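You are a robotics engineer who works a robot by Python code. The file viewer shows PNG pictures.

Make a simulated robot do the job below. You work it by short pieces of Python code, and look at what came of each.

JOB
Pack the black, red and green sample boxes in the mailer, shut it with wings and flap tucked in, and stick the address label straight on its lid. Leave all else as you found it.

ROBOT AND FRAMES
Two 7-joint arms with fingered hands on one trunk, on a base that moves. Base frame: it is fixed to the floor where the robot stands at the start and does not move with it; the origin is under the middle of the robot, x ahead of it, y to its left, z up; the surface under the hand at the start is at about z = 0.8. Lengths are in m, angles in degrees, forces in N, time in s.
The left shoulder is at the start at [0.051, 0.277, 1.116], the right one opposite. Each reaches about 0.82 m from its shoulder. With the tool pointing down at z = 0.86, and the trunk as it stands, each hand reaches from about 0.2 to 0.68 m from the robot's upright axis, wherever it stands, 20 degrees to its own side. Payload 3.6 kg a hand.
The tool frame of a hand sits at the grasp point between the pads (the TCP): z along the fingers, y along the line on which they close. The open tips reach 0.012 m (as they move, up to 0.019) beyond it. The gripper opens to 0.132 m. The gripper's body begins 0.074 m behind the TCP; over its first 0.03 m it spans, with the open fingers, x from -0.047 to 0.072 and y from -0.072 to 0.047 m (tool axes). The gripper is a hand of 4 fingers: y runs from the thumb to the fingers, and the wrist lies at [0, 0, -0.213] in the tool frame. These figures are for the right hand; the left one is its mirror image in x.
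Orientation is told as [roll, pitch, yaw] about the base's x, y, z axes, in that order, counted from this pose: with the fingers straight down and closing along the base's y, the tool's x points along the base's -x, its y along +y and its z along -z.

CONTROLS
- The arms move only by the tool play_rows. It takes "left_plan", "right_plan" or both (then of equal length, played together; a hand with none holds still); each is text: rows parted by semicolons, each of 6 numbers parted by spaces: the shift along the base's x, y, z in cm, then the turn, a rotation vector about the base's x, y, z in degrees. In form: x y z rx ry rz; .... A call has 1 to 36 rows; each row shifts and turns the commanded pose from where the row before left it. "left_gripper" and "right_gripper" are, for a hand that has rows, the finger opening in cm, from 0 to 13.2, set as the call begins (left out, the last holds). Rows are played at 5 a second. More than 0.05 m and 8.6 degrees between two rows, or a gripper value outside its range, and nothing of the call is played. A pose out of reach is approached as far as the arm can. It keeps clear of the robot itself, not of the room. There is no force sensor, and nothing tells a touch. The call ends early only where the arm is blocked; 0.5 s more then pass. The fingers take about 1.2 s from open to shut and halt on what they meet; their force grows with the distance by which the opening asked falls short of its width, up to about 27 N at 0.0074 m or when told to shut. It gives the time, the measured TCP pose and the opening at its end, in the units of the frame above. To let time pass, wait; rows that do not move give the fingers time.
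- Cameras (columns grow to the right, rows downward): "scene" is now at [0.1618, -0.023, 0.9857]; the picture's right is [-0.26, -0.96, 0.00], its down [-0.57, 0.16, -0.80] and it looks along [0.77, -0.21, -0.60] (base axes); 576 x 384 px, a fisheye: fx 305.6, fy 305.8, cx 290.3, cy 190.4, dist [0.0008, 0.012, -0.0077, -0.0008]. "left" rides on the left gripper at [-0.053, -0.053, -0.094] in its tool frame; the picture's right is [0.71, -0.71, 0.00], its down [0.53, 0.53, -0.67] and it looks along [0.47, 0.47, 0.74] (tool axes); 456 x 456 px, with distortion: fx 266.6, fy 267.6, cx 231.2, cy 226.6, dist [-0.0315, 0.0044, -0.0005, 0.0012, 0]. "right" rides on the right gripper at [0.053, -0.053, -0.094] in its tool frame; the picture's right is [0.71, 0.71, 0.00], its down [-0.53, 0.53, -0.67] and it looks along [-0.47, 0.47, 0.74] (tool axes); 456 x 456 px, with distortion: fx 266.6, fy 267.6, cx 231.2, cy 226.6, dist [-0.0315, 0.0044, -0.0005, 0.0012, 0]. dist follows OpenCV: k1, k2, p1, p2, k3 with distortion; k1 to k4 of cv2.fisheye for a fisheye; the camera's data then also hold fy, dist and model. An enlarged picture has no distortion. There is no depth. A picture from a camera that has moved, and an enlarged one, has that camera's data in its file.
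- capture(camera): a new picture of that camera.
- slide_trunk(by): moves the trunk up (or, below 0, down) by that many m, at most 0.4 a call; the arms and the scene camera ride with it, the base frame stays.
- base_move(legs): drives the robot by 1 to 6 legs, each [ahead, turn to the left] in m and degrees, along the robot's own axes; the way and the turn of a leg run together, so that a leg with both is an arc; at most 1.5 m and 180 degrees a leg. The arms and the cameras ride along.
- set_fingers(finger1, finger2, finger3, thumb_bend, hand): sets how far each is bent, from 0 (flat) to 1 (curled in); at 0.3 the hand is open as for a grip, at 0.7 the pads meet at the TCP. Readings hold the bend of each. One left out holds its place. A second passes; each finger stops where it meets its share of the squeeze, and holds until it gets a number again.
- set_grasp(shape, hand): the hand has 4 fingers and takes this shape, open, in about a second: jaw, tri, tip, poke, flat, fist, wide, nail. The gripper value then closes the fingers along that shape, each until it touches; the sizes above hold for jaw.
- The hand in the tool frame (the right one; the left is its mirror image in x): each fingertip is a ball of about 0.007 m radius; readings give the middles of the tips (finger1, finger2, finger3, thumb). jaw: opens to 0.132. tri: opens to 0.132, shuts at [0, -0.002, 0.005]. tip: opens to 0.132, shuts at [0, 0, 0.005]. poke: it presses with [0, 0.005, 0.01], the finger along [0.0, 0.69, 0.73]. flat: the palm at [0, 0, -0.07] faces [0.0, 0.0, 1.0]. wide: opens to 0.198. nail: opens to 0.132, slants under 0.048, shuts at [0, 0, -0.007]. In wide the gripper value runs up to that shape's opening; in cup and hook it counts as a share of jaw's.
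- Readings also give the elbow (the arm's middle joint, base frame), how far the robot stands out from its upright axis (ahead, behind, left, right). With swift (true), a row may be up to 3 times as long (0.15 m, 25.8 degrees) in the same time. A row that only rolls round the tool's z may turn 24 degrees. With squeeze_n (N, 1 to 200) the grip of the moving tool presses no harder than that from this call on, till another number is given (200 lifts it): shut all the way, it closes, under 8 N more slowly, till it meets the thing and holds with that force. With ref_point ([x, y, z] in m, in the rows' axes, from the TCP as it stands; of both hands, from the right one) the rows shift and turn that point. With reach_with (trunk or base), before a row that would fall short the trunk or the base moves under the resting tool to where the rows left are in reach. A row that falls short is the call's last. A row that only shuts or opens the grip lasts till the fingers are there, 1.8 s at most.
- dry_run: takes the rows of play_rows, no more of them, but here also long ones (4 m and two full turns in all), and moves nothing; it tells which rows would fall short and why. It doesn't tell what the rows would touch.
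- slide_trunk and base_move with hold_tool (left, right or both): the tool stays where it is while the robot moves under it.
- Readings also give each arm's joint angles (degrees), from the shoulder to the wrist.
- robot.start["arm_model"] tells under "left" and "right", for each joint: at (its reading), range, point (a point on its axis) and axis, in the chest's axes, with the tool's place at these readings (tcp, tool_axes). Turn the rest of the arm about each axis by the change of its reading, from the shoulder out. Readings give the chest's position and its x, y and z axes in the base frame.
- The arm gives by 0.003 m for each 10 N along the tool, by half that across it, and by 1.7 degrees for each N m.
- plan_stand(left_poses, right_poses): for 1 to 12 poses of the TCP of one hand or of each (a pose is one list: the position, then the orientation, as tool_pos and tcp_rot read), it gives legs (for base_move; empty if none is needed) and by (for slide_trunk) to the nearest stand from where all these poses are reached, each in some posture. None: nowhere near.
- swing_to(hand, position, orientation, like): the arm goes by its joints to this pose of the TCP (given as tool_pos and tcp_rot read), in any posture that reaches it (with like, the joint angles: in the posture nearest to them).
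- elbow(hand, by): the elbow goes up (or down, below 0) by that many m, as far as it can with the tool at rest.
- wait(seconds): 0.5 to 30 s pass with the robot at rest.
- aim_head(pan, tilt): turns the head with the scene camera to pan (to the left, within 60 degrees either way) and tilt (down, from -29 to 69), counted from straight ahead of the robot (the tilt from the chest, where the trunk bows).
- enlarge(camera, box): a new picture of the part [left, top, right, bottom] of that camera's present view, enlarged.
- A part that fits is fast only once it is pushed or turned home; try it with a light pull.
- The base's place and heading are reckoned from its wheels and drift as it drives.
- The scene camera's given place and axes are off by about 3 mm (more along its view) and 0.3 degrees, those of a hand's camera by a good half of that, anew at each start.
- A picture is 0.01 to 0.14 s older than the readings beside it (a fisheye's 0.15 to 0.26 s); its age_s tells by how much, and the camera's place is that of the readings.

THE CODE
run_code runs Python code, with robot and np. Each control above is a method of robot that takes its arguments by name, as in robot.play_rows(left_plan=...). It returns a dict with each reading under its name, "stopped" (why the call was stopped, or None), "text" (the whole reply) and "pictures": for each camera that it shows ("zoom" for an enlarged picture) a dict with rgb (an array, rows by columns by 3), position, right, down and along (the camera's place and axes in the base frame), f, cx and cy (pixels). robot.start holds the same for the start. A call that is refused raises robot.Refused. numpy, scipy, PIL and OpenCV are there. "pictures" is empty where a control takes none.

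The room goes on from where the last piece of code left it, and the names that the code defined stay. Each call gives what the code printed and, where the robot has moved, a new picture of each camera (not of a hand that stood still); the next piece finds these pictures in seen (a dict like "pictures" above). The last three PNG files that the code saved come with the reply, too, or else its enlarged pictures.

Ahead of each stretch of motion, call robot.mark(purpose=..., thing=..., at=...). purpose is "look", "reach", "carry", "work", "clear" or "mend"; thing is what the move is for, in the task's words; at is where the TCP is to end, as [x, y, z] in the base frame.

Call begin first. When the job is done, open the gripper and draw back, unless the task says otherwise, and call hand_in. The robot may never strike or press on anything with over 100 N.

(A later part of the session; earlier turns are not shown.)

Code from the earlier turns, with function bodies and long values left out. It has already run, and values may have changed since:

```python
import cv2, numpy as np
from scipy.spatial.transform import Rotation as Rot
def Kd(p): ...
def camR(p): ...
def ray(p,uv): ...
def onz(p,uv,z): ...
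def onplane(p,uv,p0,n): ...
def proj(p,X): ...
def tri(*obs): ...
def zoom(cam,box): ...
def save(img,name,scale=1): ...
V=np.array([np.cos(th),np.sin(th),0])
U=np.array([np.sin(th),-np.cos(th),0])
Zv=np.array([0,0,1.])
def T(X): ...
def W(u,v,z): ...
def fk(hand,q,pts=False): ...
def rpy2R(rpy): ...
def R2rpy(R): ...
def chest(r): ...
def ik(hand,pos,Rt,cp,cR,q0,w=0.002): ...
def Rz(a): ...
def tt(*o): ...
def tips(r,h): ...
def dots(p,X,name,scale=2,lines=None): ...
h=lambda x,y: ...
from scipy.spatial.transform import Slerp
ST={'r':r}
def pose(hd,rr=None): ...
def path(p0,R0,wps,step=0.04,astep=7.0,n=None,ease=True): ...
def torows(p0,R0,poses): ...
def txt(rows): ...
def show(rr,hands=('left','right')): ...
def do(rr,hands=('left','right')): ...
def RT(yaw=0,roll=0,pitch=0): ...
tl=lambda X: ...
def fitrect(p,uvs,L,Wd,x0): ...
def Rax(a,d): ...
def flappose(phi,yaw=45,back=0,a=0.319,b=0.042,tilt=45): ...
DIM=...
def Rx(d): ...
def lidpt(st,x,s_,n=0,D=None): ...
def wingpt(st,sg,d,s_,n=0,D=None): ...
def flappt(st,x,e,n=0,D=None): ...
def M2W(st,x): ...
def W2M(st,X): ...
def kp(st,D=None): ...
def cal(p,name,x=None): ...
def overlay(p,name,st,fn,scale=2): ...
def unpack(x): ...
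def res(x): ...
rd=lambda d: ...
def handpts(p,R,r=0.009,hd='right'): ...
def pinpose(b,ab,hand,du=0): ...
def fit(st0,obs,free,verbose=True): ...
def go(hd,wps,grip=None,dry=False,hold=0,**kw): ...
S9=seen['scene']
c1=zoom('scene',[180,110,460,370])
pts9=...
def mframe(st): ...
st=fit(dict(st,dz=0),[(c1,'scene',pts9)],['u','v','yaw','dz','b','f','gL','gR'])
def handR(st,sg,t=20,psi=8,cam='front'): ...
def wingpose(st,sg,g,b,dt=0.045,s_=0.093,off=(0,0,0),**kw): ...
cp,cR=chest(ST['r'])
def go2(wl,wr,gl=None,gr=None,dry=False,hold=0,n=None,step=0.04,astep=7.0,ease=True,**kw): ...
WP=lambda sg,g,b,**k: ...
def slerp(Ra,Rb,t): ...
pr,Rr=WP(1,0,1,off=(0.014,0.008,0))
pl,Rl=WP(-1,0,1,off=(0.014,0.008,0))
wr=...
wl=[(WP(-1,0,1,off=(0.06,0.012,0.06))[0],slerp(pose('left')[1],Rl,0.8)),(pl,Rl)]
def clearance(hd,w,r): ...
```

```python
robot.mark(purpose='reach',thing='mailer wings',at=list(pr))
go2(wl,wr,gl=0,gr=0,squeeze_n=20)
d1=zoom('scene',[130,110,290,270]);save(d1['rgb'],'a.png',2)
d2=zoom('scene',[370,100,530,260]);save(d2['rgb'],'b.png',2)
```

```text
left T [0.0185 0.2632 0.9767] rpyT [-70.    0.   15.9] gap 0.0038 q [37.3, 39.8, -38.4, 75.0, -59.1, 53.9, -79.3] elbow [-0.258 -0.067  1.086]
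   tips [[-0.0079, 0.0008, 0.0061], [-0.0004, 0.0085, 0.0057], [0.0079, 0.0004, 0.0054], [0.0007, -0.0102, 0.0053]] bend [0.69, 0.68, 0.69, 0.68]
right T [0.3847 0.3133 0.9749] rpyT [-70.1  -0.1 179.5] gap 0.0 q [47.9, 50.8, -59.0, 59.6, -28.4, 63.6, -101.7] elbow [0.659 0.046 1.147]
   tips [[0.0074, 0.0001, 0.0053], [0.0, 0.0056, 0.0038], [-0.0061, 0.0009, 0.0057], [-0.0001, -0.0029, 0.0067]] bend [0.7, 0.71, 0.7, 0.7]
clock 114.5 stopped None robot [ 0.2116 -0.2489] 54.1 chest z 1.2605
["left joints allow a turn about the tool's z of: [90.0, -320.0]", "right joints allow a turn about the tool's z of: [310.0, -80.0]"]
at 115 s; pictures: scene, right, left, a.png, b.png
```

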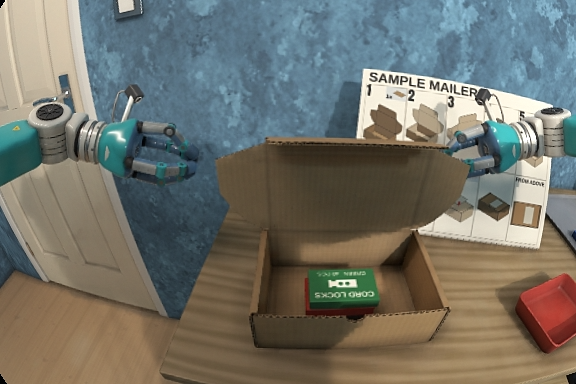

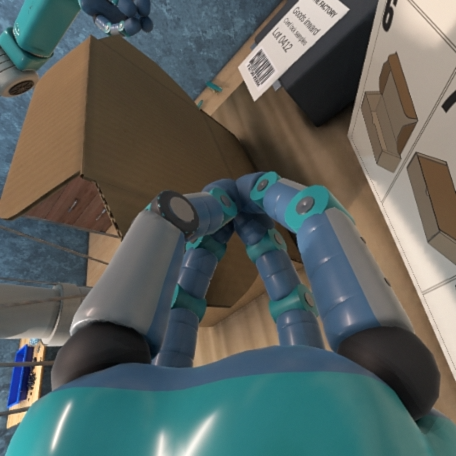

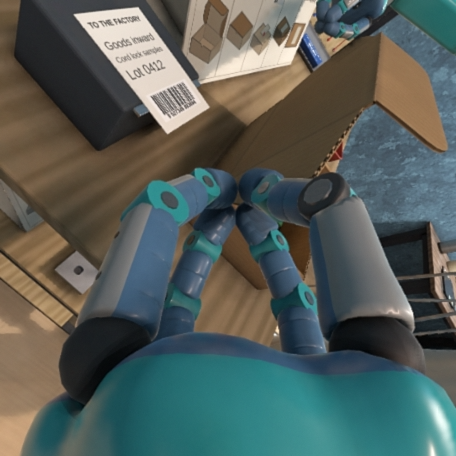

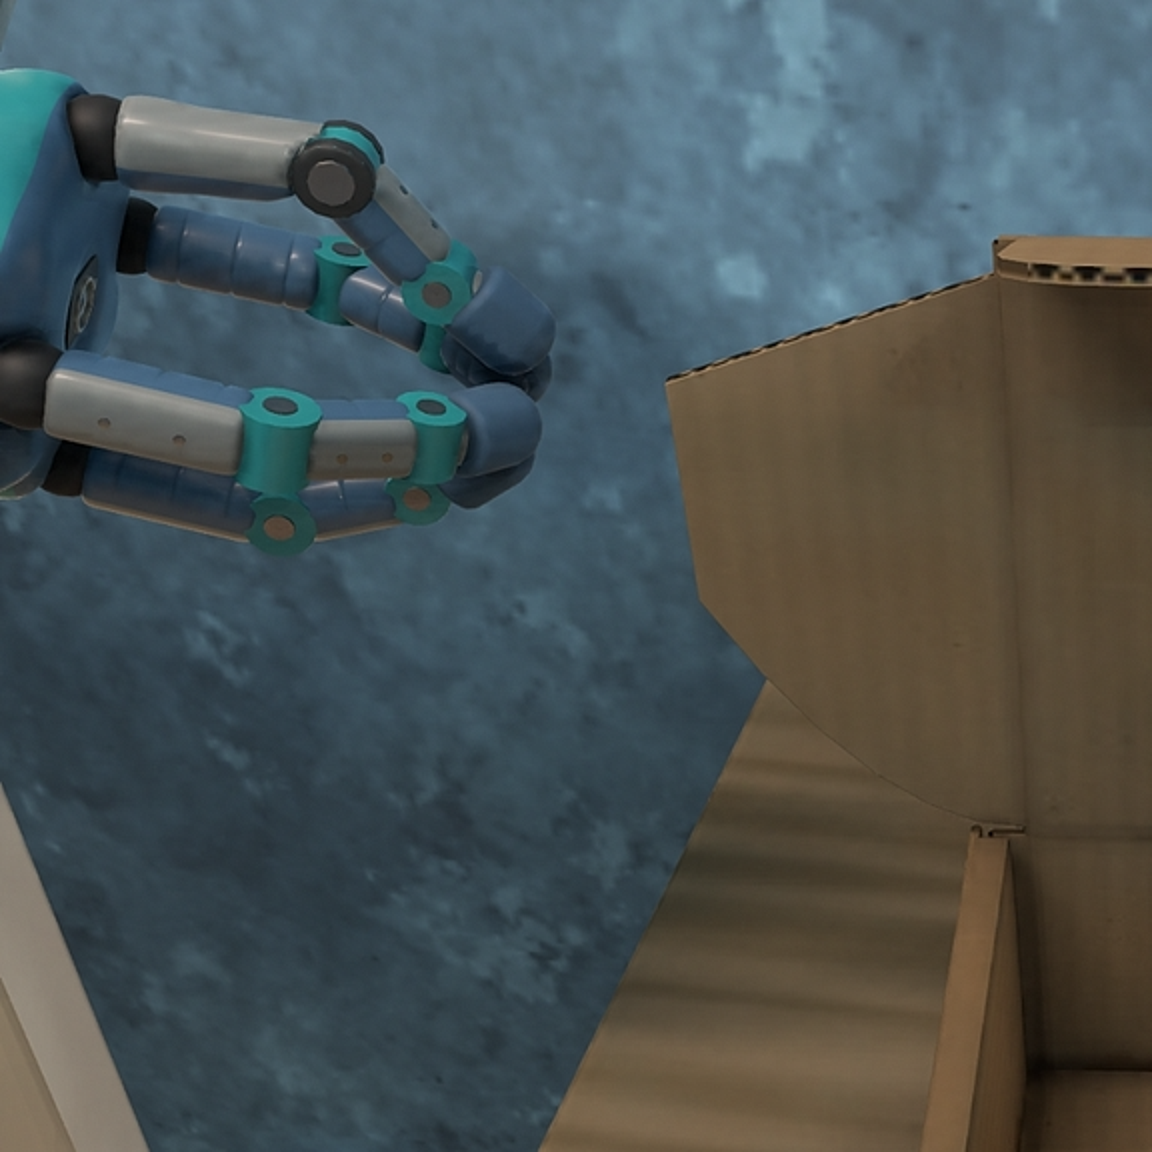

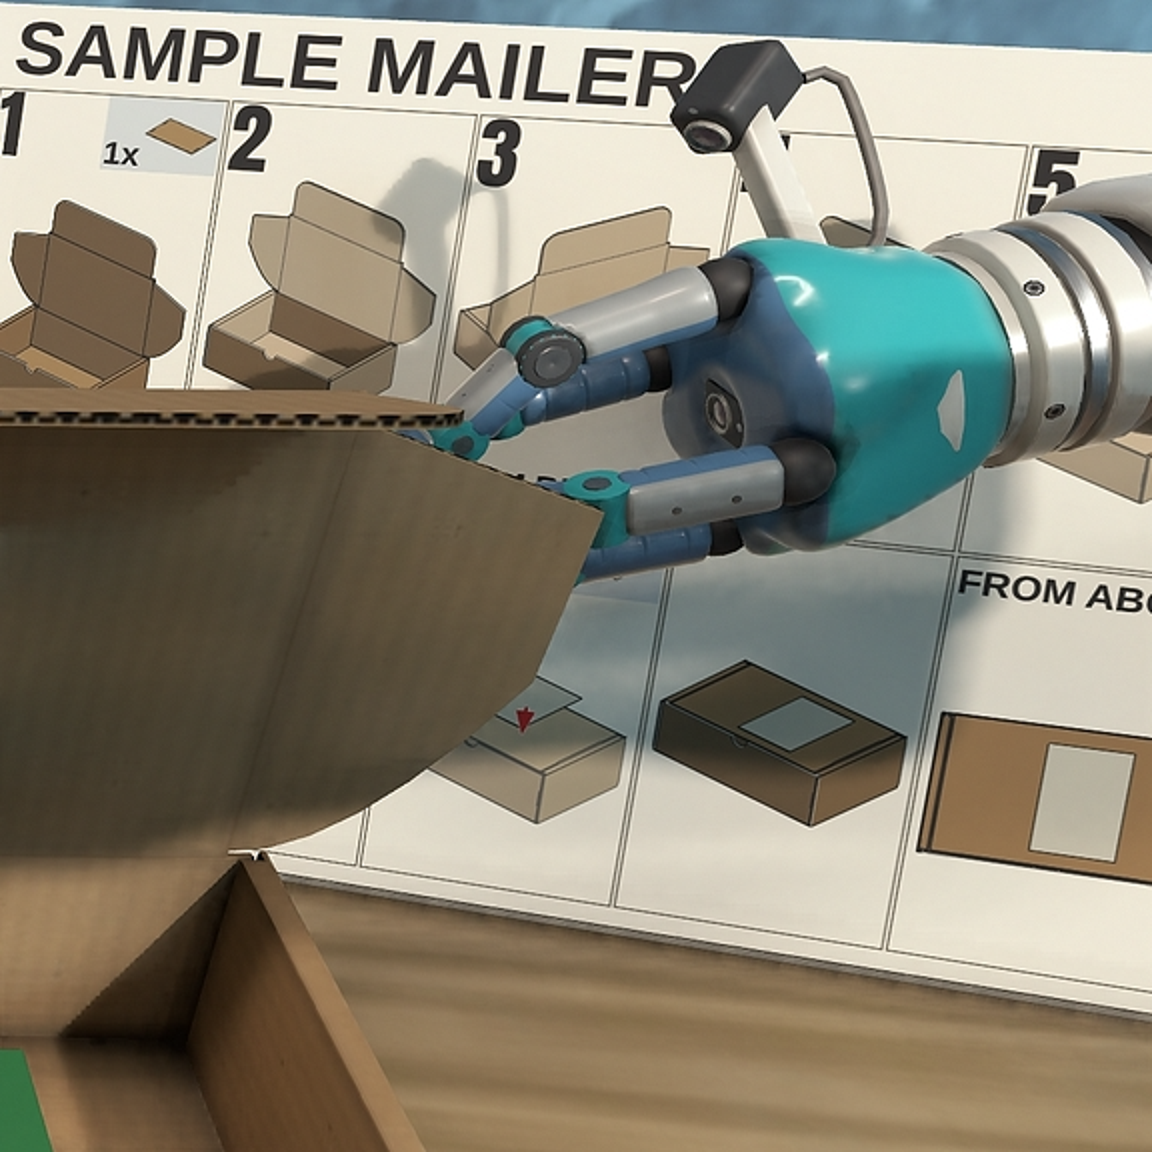

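```python
S10=seen['scene'];R10=seen['right'];L10=seen['left']
for p in(S9,S10): print(T(p['position']),p['along']@np.array([U,V,Zv]).T)
print(ST['r']['chest position'],ST['r']['chest axes'],ST['r']['head pan, tilt'])
overlay(S10,'scene',st,'a.png');overlay(R10,'right',st,'b.png');overlay(L10,'left',st,'c.png')
```

```text
[ 0.1916 -0.0857  1.16  ] [-0.086   0.8432 -0.5309]
[ 0.1927 -0.0837  1.1592] [-0.0866  0.8422 -0.5321]
[0.3647, -0.4822, 1.2605] [[0.5876, 0.8091, -0.006], [-0.8092, 0.5876, 0.0], [0.0036, 0.0049, 1.0]] [-0.1, 32.1]
at 115 s; pictures: a.png, b.png, c.png
```

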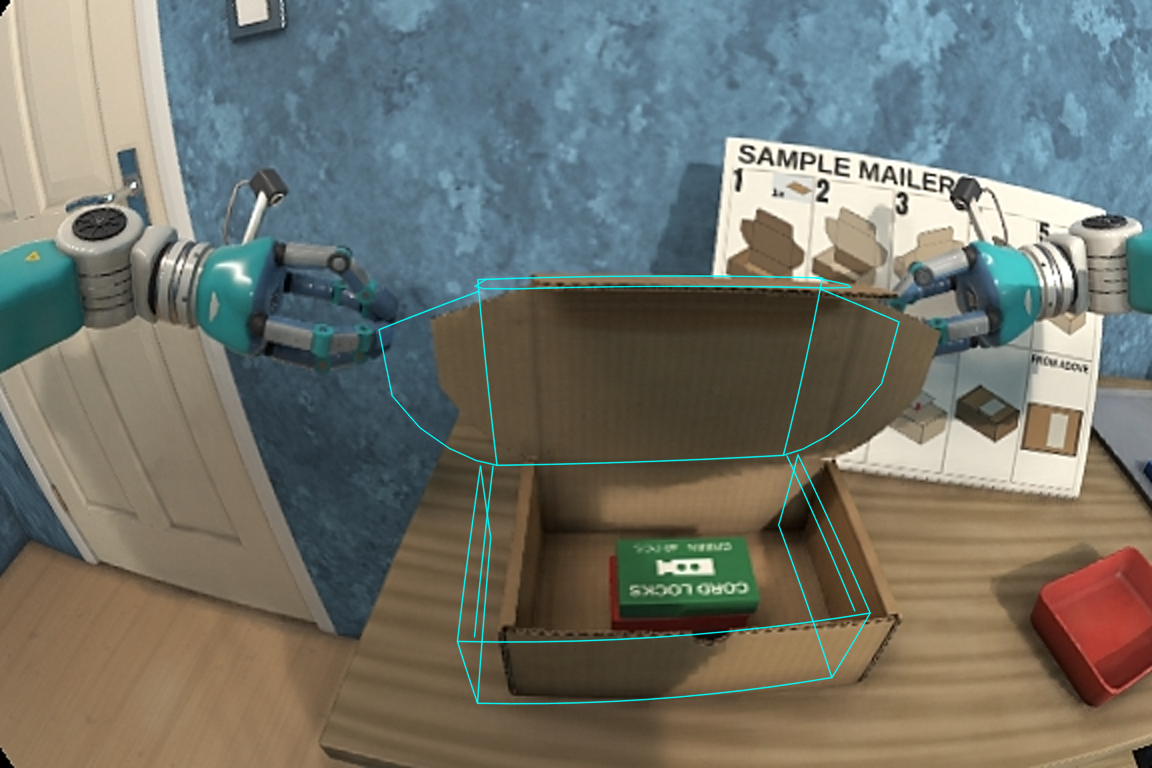

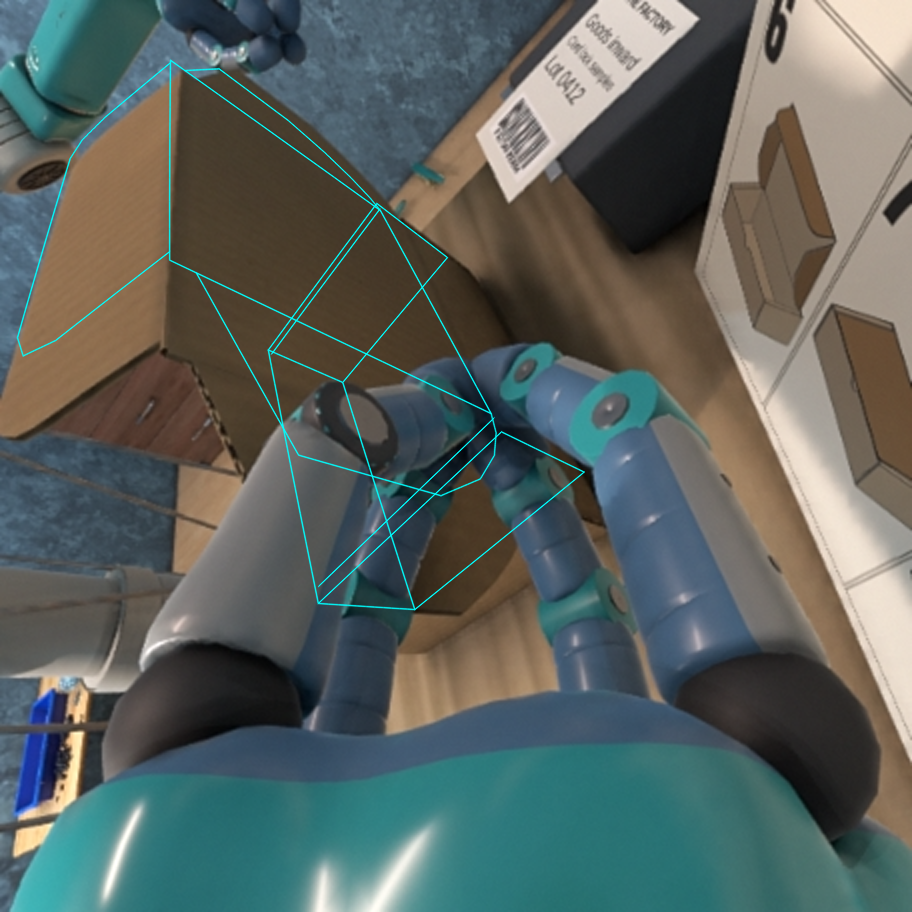

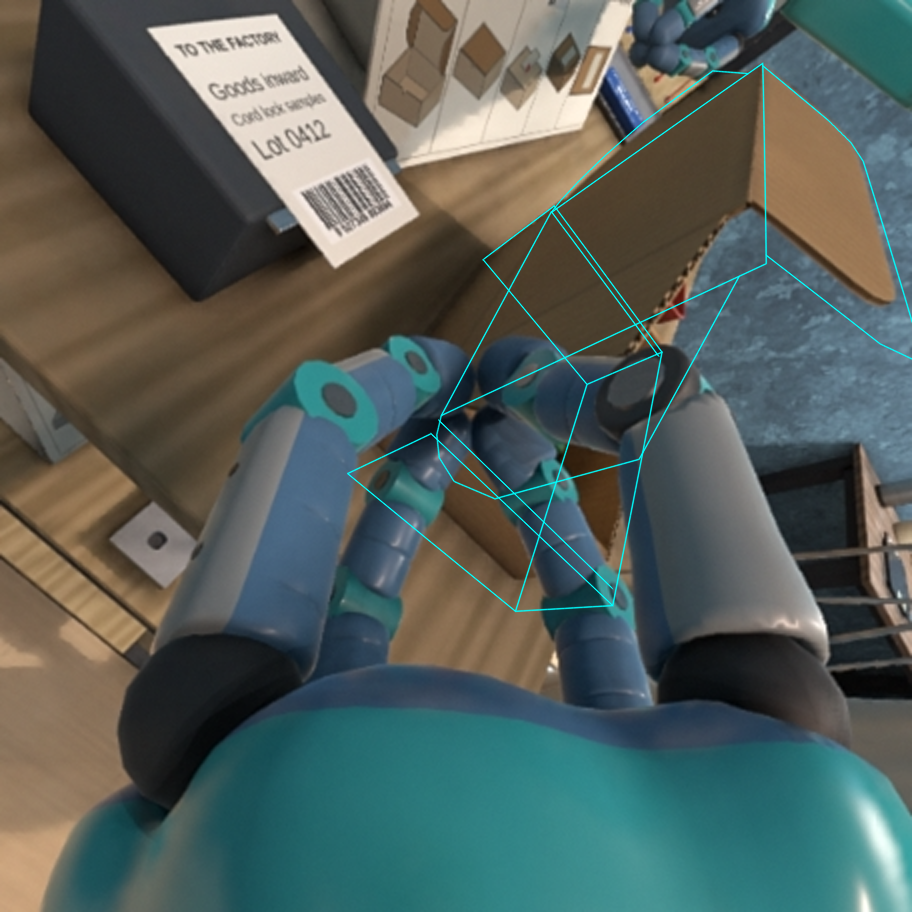

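```python
c3=zoom('scene',[200,110,480,370]);save(c3['rgb'],'a.png',2)
print(c3['age_s'])
```

```text
0.228
at 115 s; pictures: a.png
```

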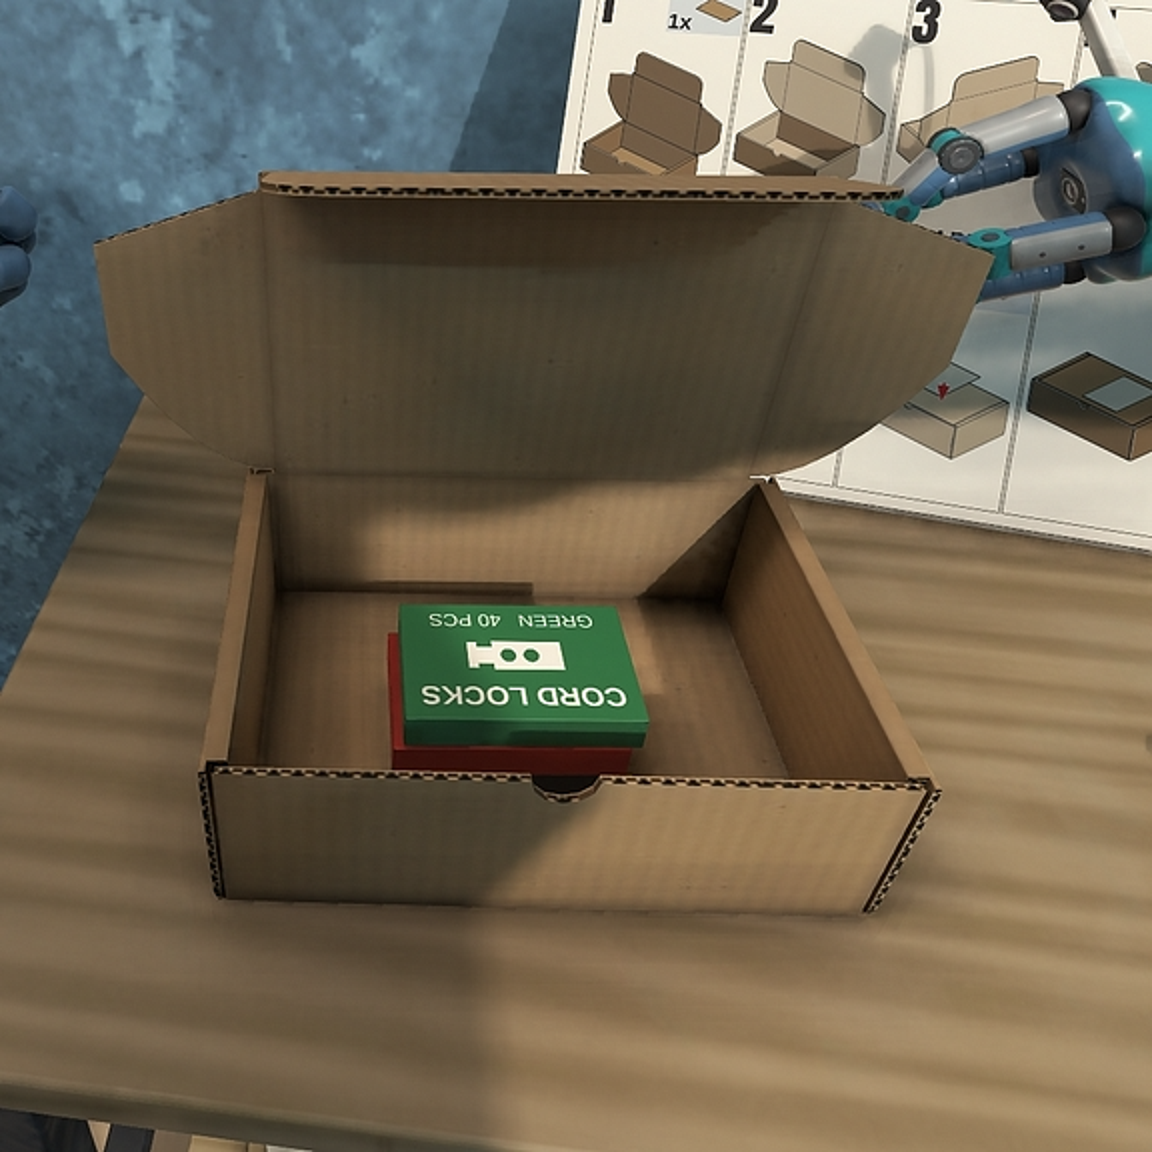

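```python
pts10={'FL':h(197,773),'FR':h(943,791),'FbL':h(215,898),'FbR':h(874,912),'BL':h(249,470),'BR':h(778,480),'BiL':h(268,472),'hR':h(751,477),'cL':h(260,174),'w1L':h(94,244),'w2L':h(112,357),'w1R':h(995,253),'w2R':h(951,365),'fcR':h(902,192),'FiL':h(228,763),'FiR':h(908,779)}
st1=fit(dict(st,u=0.235,yaw=3.5),[(c3,'scene',pts10)],['u','v','yaw','dz','b','f','gL','gR'])
obs=[(c3,'scene',pts10),(R10,'right',{'cR':h(163,348),'cL':h(179,70),'w1R':h(243,478)}),(L10,'left',{'cL':h(750,206),'cR':h(762,66)})]
st=fit(st1,obs,['u','v','yaw','dz','b','f','gL','gR'])
overlay(R10,'right',st,'b.png');overlay(L10,'left',st,'c.png')
for hd in('left','right'): print(hd,[W2M(st,x).round(4) for x in tips(ST['r'],hd)])
dots(cal(d1,'scene'),tips(ST['r'],'left'),'a.png',2)
```

```text
{'u': 0.2356, 'v': 0.2583, 'yaw': 3.9149, 'b': 1.1728, 'f': 70.0622, 'gL': 0.2374, 'gR': 0.1545, 'dz': 0.0018} [ 0.4 -0.5  0.5 -0.6  1.3 -0.9 -1.3  0.7 -0.4  0.6  0.2 -0.2  0.2 -0.2  0.1  0.7 -0.4 -0.4 -0.3  0.7 -0.6 -1.3  0.2  0.6 -0.4 -0.3 -0.3 -0.  -0.1  0.3  0.9
  0.3]
{'u': 0.2354, 'v': 0.2583, 'yaw': 3.9418, 'b': 1.8414, 'f': 68.8083, 'gL': -1.1604, 'gR': -0.6674, 'dz': 0.0018} [ 0.2 -0.3  0.3 -0.6  1.1 -0.7 -1.5  0.7 -0.6  0.6 -0.1 -0.2 -0.  -0.1 -0.2  0.7 -0.8  0.4 -0.5  0.6 -0.6 -1.7  0.2  0.8 -0.8 -0.5  0.4  0.1 -0.3  0.4  0.7
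  0.4  0.1  0.3  0.2  0.  13.6 26.3  0.2 -0.6  2.1 -1.2]
left [array([-0.2123,  0.0287,  0.9721]), array([-0.2137,  0.0207,  0.965 ]), array([-0.2095,  0.0131,  0.9727]), array([-0.2076,  0.0209,  0.9827])]
right [array([0.1484, 0.0524, 0.9712]), array([0.1511, 0.0447, 0.9666]), array([0.1472, 0.0389, 0.9703]), array([0.1455, 0.0451, 0.9736])]
at 115 s; pictures: b.png, c.png, a.png
```

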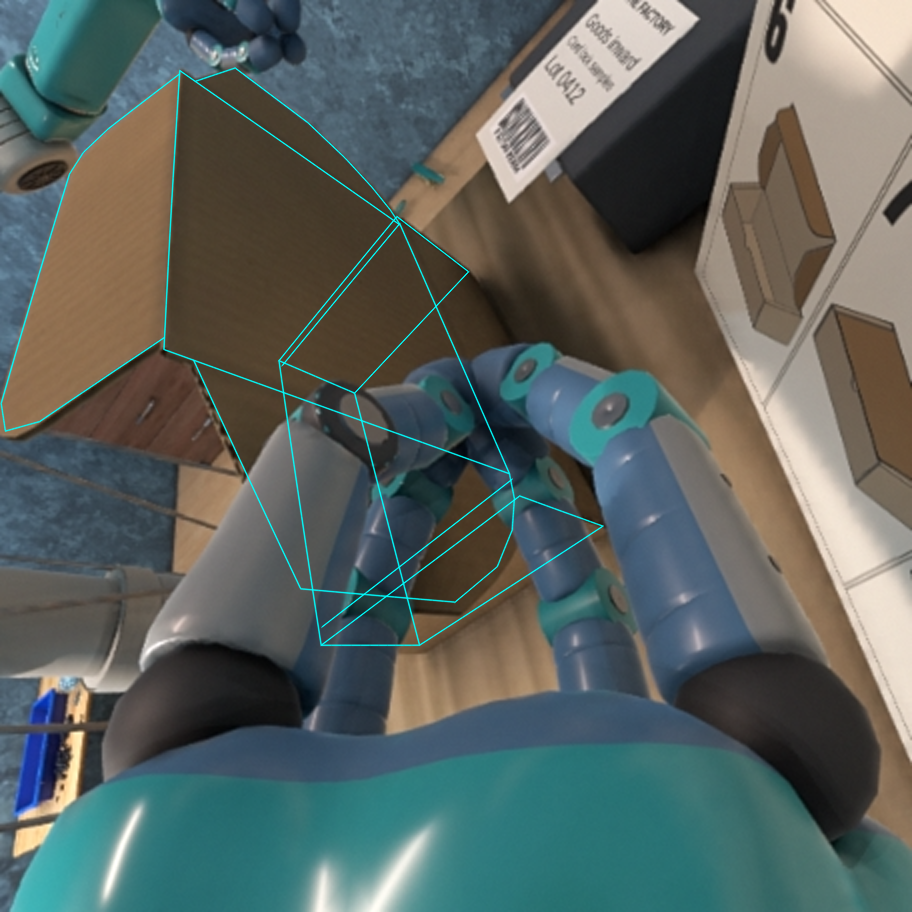

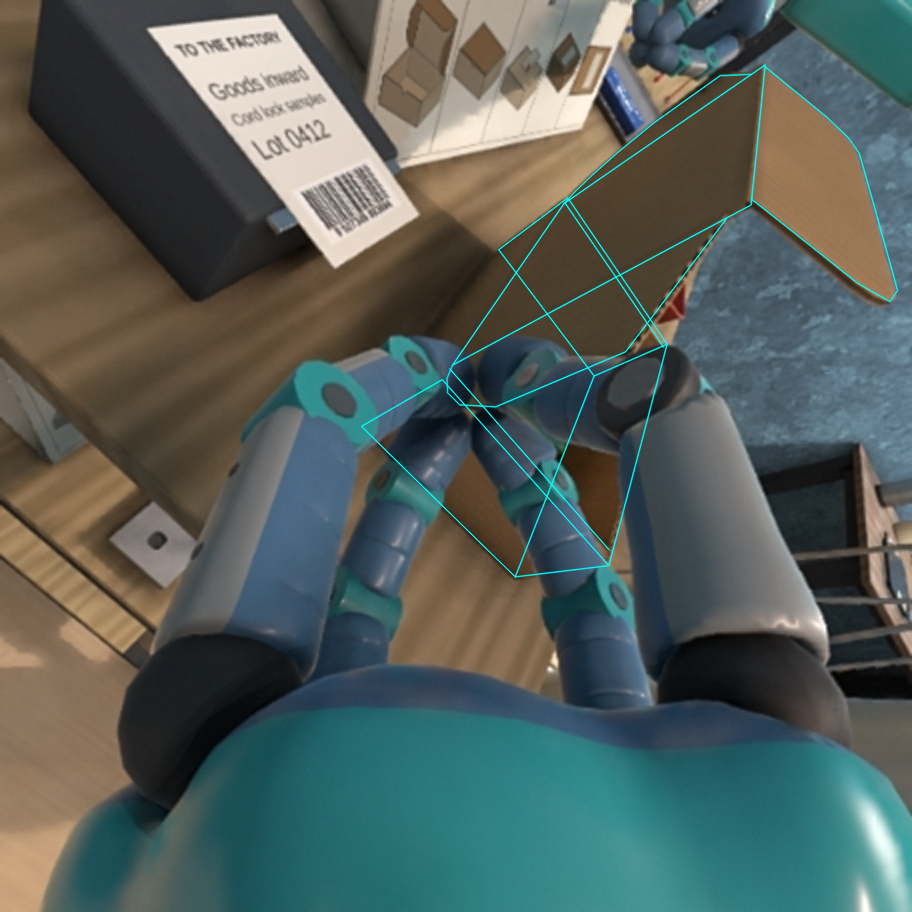

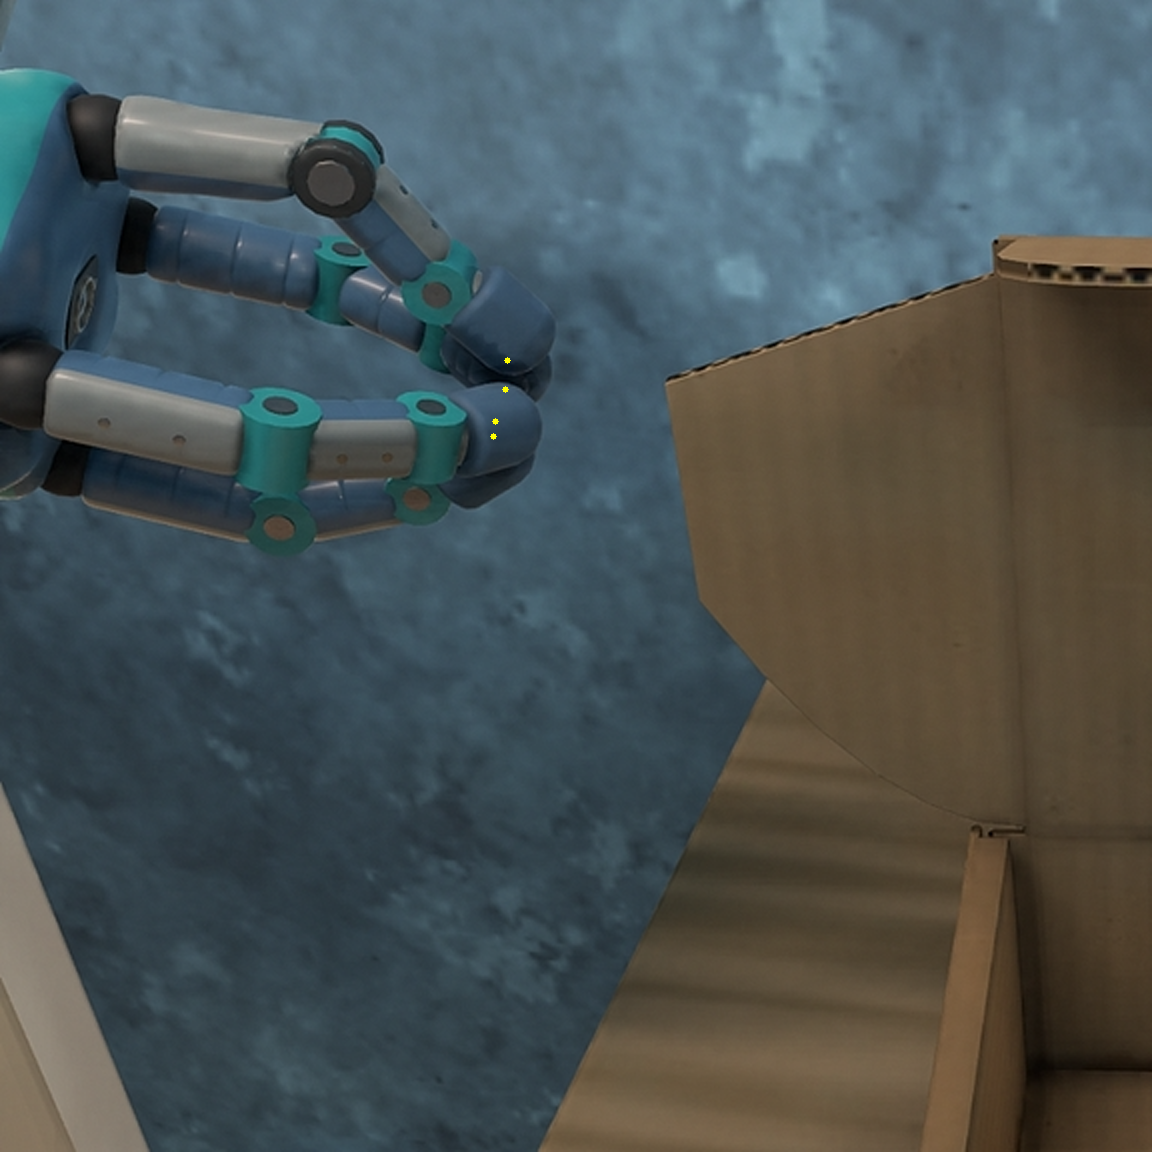

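```python
st=dict(st1,b=1.5,gL=0,gR=0)
robot.mark(purpose='work',thing='mailer wings',at=list(WP(1,96,5)[0]))
def wl_(sg): return [WP(sg,0,1.5,off=(0.003,0.004,0))]+[WP(sg,g,1.5+3.5*min(1,g/30)) for g in(8,18,30,42,52)]
go2(wl_(-1),wl_(1),step=0.008,astep=2)
c4=zoom('scene',[200,100,480,360]);save(c4['rgb'],'a.png',2)
```

```text
left T [0.0923 0.2205 0.9717] rpyT [-70.1   0.3  11.8] gap 0.0 q [35.8, 37.7, -44.3, 86.2, -65.0, 46.4, -72.0] elbow [-0.246 -0.071  1.072]
   tips [[-0.005, 0.0, 0.0049], [0.0, 0.0063, 0.0057], [0.0055, -0.0003, 0.0062], [0.0001, -0.0062, 0.005]] bend [0.7, 0.7, 0.7, 0.7]
right T [0.3825 0.2385 0.9723] rpyT [-70.   -0.1 176.4] gap 0.0 q [36.4, 62.5, -56.7, 87.1, -28.8, 46.9, -98.8] elbow [ 0.72  -0.008  1.153]
   tips [[0.0074, 0.0001, 0.0053], [0.0, 0.0056, 0.0038], [-0.0061, 0.0009, 0.0057], [-0.0001, -0.0029, 0.0067]] bend [0.7, 0.71, 0.7, 0.7]
clock 118.2 stopped None robot [ 0.2116 -0.2489] 54.1 chest z 1.2605
["left joints allow a turn about the tool's z of: [100.0, -330.0]", "right joints allow a turn about the tool's z of: [330.0, -90.0]"]
at 118 s; pictures: scene, right, left, a.png
```

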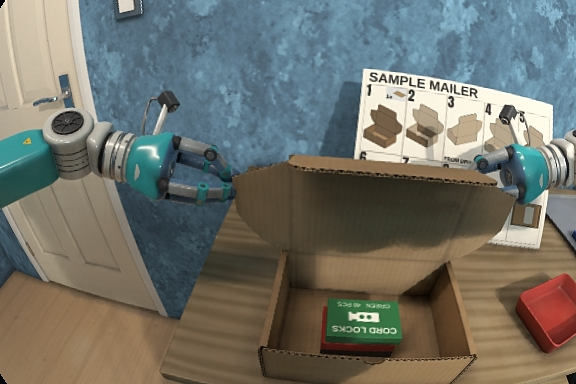

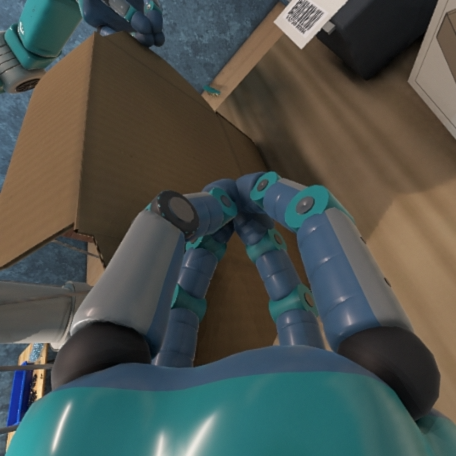

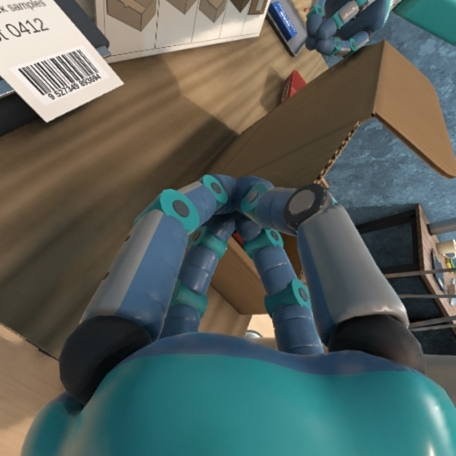

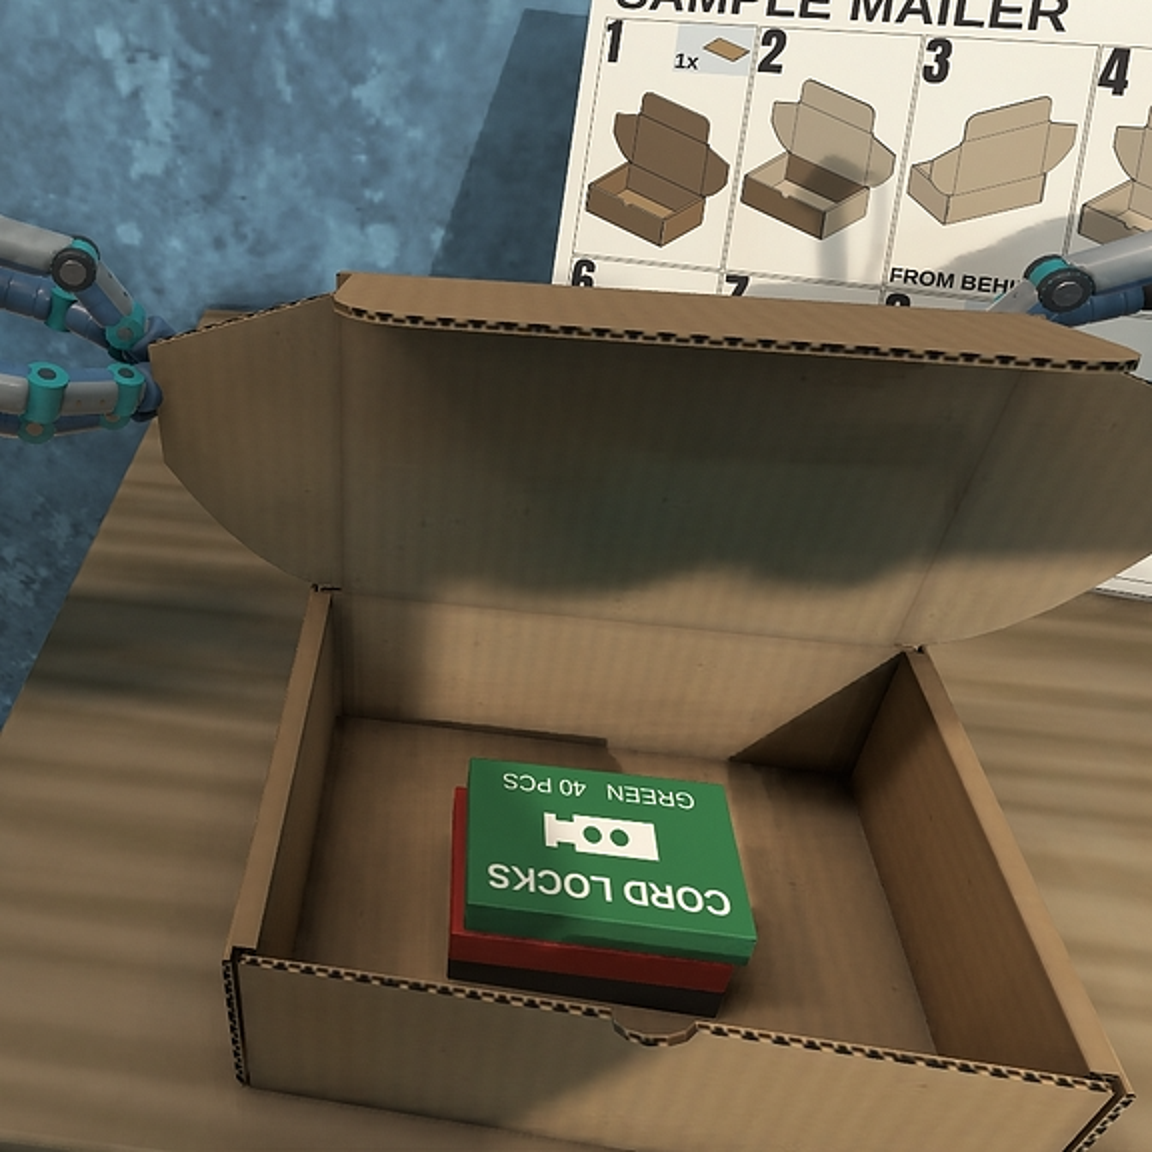

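```python
S11=seen['scene'];R11=seen['right'];L11=seen['left']
c5=zoom('scene',[215,130,535,384]);save(c5['rgb'],'a.png',2)
c6=zoom('scene',[170,130,290,250]);save(c6['rgb'],'b.png',1)
c7=zoom('scene',[450,130,570,250]);save(c7['rgb'],'c.png',1)
```

```text
at 118 s; pictures: a.png, b.png, c.png
```

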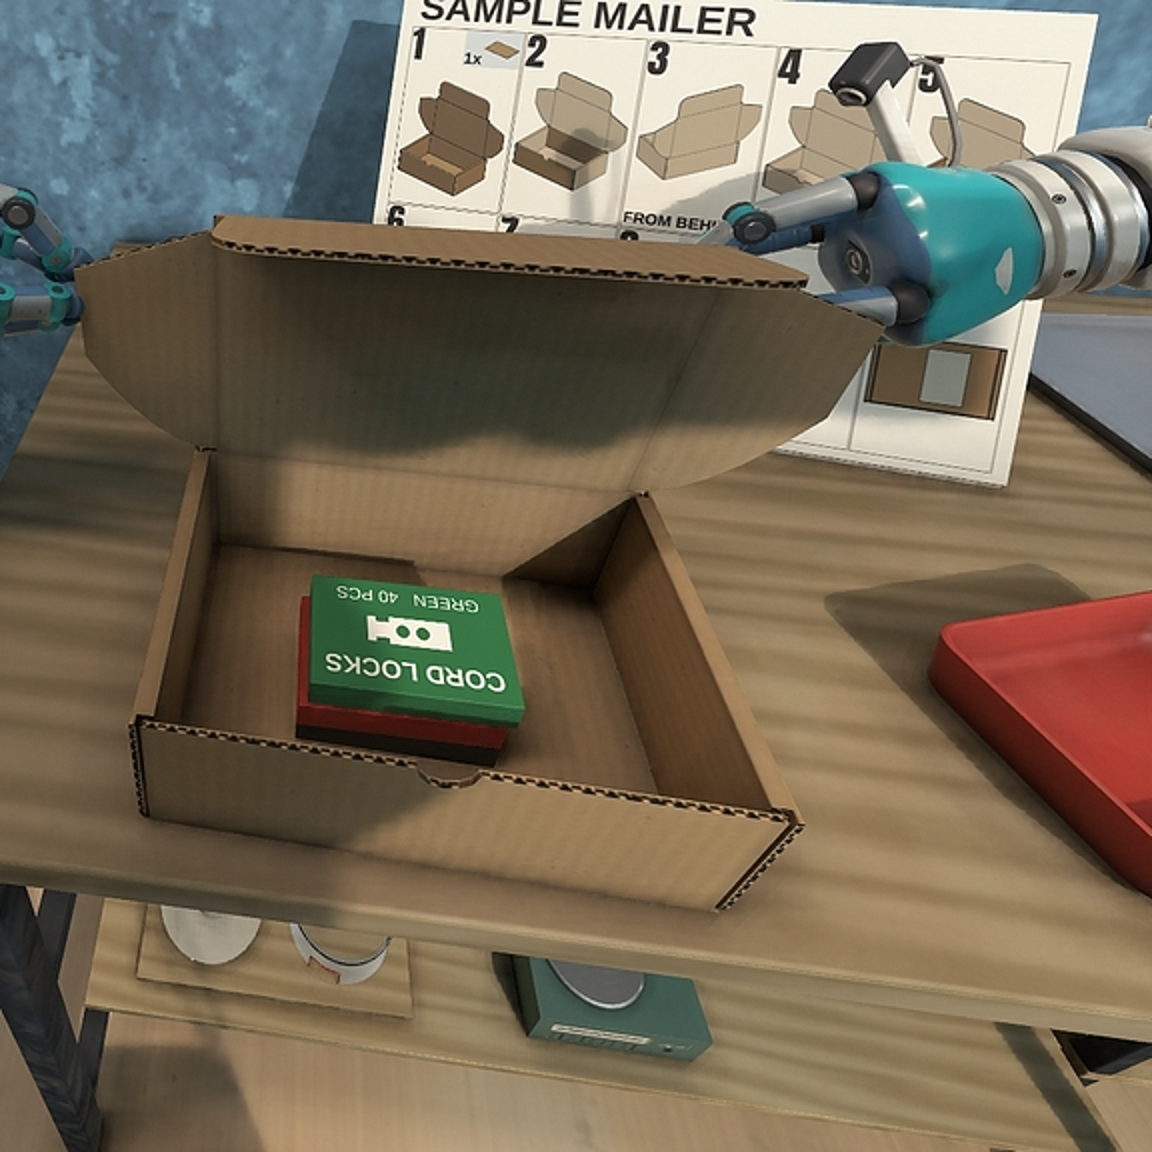

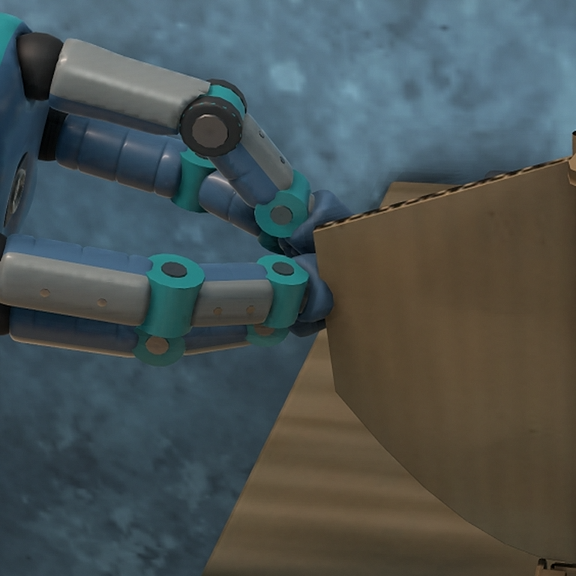

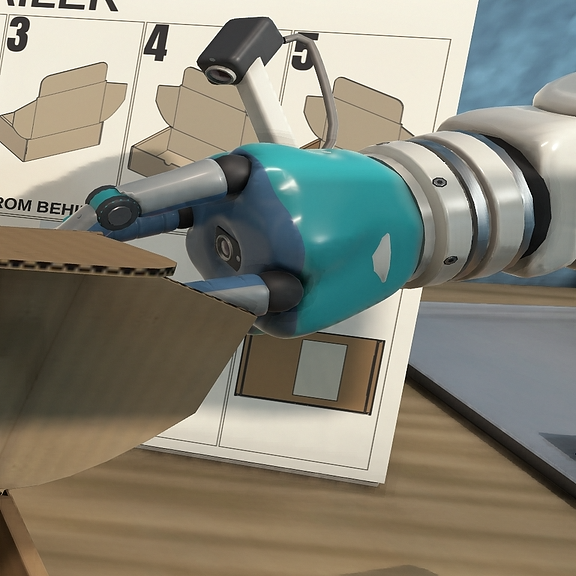

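```python
pts11={'FL':h(129,725),'FR':h(805,826),'FbL':h(140,816),'FbR':h(724,911),'BL':h(195,448),'BR':h(650,496),'BiL':h(209,450),'hR':h(630,493),'cL':h(215,218),'w1L':h(75,270),'w2L':h(86,354),'w1R':h(886,326),'w2R':h(827,418),'fcR':h(806,282),'FiL':h(154,716),'FiR':h(770,806)}
st2=fit(dict(st,u=0.255,v=0.21,yaw=-1),[(c5,'scene',pts11),(R11,'right',{'cR':(76,231),'cL':(96,33)}),(L11,'left',{'cL':(373,116),'cR':(383,41)})],['u','v','yaw','dz','b','f','gL','gR'])
for hd in('left','right'):
    print(hd,[W2M(st2,x).round(4) for x in tips(ST['r'],hd)])
    print('  front finger',[W2M(st2,x).round(4) for x in handpts(*pose(hd),0.007,hd)[(0 if hd=='left' else 8):][:4]])
print('edges',wingpt(st2,-1,0.0647,0.093),wingpt(st2,1,0.0647,0.093))
print('table edge',[T(onz(cal(c5,'scene'),h(*uv),0.805)) for uv in [(0,862),(600,935),(1150,1012)]])
```

```text
{'u': 0.2687, 'v': 0.2054, 'yaw': -2.8333, 'b': 3.255, 'f': 68.4991, 'gL': 1.8788, 'gR': 0.7886, 'dz': 0.0015} [-0.6 -0.7  0.6 -0.2  1.2 -0.6 -1.6 -0.  -0.1  0.2  1.7 -0.7  1.3  0.  -1.2 -0.7 -1.  -0.  -0.8 -0.1 -0.2 -0.2  0.1  0.4  0.5 -1.   1.8  0.2 -0.4  1.2  1.3
  2.5  1.2 -1.6 -0.7 -2.1 -3.2  1.1 -0.8  0.6]
left [array([-0.1737,  0.0124,  0.9685]), array([-0.1738,  0.0071,  0.9623]), array([-0.1698,  0.0025,  0.9684]), array([-0.1703,  0.008 ,  0.9743])]
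  front finger [array([-0.2368, -0.0473,  0.9962]), array([-0.201 , -0.0426,  0.9833]), array([-0.1821, -0.0183,  0.9744]), array([-0.1715,  0.0005,  0.9689])]
right [array([0.1072, 0.0462, 0.9689]), array([0.1104, 0.0388, 0.9642]), array([0.107 , 0.0327, 0.968 ]), array([0.1048, 0.0388, 0.9712])]
  front finger [array([0.183 , 0.0009, 0.9968]), array([ 0.1471, -0.0031,  0.9838]), array([0.1231, 0.016 , 0.9749]), array([0.1082, 0.0318, 0.9694])]
edges [-0.1688 -0.0074  0.9704] [ 0.1688 -0.0062  0.9705]
table edge [array([0.0921, 0.0427, 0.805 ]), array([0.327 , 0.0416, 0.805 ]), array([0.5131, 0.0378, 0.805 ])]
at 118 s; pictures: none, as the robot has not moved
```

```python
st=dict(st2,b=3,gL=1,gR=0.5)
def slot(st,sg,g=None,b=None,d=0.035,s_=0.088,tau=15,lead=0,n=0):
    k='gR' if sg>0 else 'gL';s2=dict(st)
    if g is not None: s2[k]=g
    if b is not None: s2['b']=b
    P=lambda d_,ss,nn:M2W(s2,wingpt(s2,sg,d_,ss,nn))
    o=P(d,s_,n);dh=(P(d+1,s_,n)-o);sh=(P(d,s_+1,n)-o);nh=(P(d,s_,n+1)-o)
    t=np.radians(tau);a=-(np.cos(t)*dh+np.sin(t)*sh);w=-np.sin(t)*dh+np.cos(t)*sh
    l=np.radians(lead);z=np.cos(l)*a+np.sin(l)*nh
    e=np.cross(z,w);x=(sg*w+e)/2**.5;y=np.cross(z,x);R=np.array([x,y,z]).T
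    return o-z*0.004,R
o,Rm=mframe(st)
pR,RR=pose('right');pL,RL=pose('left')
eR=slot(st,1,d=0.088);eL=slot(st,-1,d=0.088)
print([ (R@np.array([sg,-1,0])/2**.5)@Rm for sg,R in((1,eR[1]),(-1,eL[1]))])
wr=[(pR+Rm@[0.03,0.012,0],RR),(pR+Rm@[0.09,0.0,0],slerp(RR,eR[1],0.5)),eR]
wl=[(pL+Rm@[-0.015,0.002,0],slerp(RL,eL[1],0.2)),(pL+Rm@[-0.028,-0.004,0],slerp(RL,eL[1],0.6)),eL]
go2(wl,wr,dry=True,step=0.02)
cp,cR=chest(ST['r']);sT=dict(st,u=0.25,v=0.235,yaw=0)
for hd,sg in(('right',1),('left',-1)):
    q=np.array(ST['r'][hd+'_joint angles'])
    for g,b,ld,ta in[(0,3,0,15),(15,3,28,15),(50,3,10,15),(96,3,-16,15),(96,42,-18,47)]:
        p,R=slot(sT,sg,g,b,lead=ld,tau=ta);q,e,ea=ik(hd,p,R,cp,cR,q);P=fk(hd,q,True)[2]
        print(hd,g,b,q.round(0),round(e,1),'elbow',T(cp+cR@P[3]).round(2),'wrist',T(cp+cR@P[5]).round(2))
```

```text
[array([-0.2588, -0.0483,  0.9647]), array([ 0.2588, -0.046 ,  0.9648])]
11 every row is in reach
left fingertips at the last pose, as now bent (base frame): [[0.574, -0.056, 0.969], [0.574, -0.053, 0.962], [0.569, -0.059, 0.962], [0.568, -0.061, 0.97]]
right fingertips at the last pose, as now bent (base frame): [[0.844, -0.321, 0.971], [0.846, -0.324, 0.963], [0.839, -0.328, 0.961], [0.839, -0.326, 0.968]]
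right 0 3 [  29.   56.  -44.   81.  -35.   58. -147.] 0.0 elbow [ 0.71 -0.03  1.11] wrist [0.6  0.23 1.02]
right 15 3 [   5.   58.  -37.  115.  -37.   -3. -150.] 0.0 elbow [ 0.74 -0.13  1.08] wrist [0.54 0.07 1.01]
right 50 3 [   1.   50.  -41.  125.  -34.  -30. -155.] 0.0 elbow [ 0.71 -0.15  1.05] wrist [0.48 0.02 1.01]
right 96 3 [  -3.   29.  -43.  125.  -46.  -51. -156.] 0.0 elbow [ 0.62 -0.18  0.98] wrist [ 0.39 -0.01  1.01]
right 96 42 [  -9.   33.  -50.  116.  -76.  -45. -126.] 0.0 elbow [ 0.64 -0.21  0.99] wrist [ 0.4  -0.06  0.94]
left 0 3 [  39.   26.  -36.   67.  -62.   66. -134.] 0.0 elbow [-0.19 -0.04  1.06] wrist [-0.1   0.23  1.02]
left 15 3 [   6.    7.  -17.  104. -121.   41. -103.] 0.0 elbow [-0.11 -0.2   0.96] wrist [-0.04  0.07  1.01]
left 50 3 [  -9.  -13.  -15.  111. -149.   40.  -95.] 0.0 elbow [ 0.01 -0.27  0.96] wrist [0.02 0.02 1.01]
left 96 3 [ -19.  -22.  -23.  107. -163.   18.  -84.] 8.9 elbow [ 0.06 -0.3   0.98] wrist [ 0.09 -0.01  0.99]
left 96 42 [ -23.  -13.  -30.  102. -159.    2.  -81.] 0.0 elbow [ 0.02 -0.34  0.97] wrist [ 0.1  -0.06  0.94]
at 118 s; pictures: scene
```

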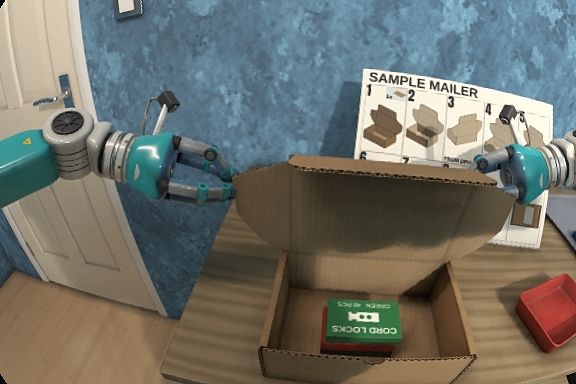

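```python
def mix(a,b,t): return {k:a[k]+(b[k]-a[k])*t for k in a}
sT=dict(st,u=0.24,v=0.235,yaw=1)
PLAN=[(1,3,0,15,0),(4,3,20,15,0.1),(14,3,28,15,0.3),(28,3,22,15,0.55),(45,3,12,15,0.8),(62,3,2,15,1),(80,3,-8,15,1),(96,3,-16,15,1),(96,15,-17,24,1),(96,28,-18,35,1),(96,42,-18,47,1)]
def seq(sg,P=PLAN): return [slot(mix(st,sT,m),sg,g,b,lead=ld,tau=ta) for g,b,ld,ta,m in P]
a={}
for hd,sg,w in(('left',-1,[wl[0],wl[1],eL]),('right',1,wr)):
    a[hd+'_plan']=txt(torows(*pose(hd),w+seq(sg)))
print(robot.dry_run(**a)['text'])
```

```text
every row is in reach
left fingertips at the last pose, as now bent (base frame): [[0.577, -0.139, 0.924], [0.577, -0.14, 0.916], [0.581, -0.146, 0.917], [0.581, -0.146, 0.925]]
right fingertips at the last pose, as now bent (base frame): [[0.734, -0.276, 0.925], [0.732, -0.277, 0.916], [0.726, -0.271, 0.916], [0.728, -0.272, 0.923]]
at 118 s; pictures: scene
```

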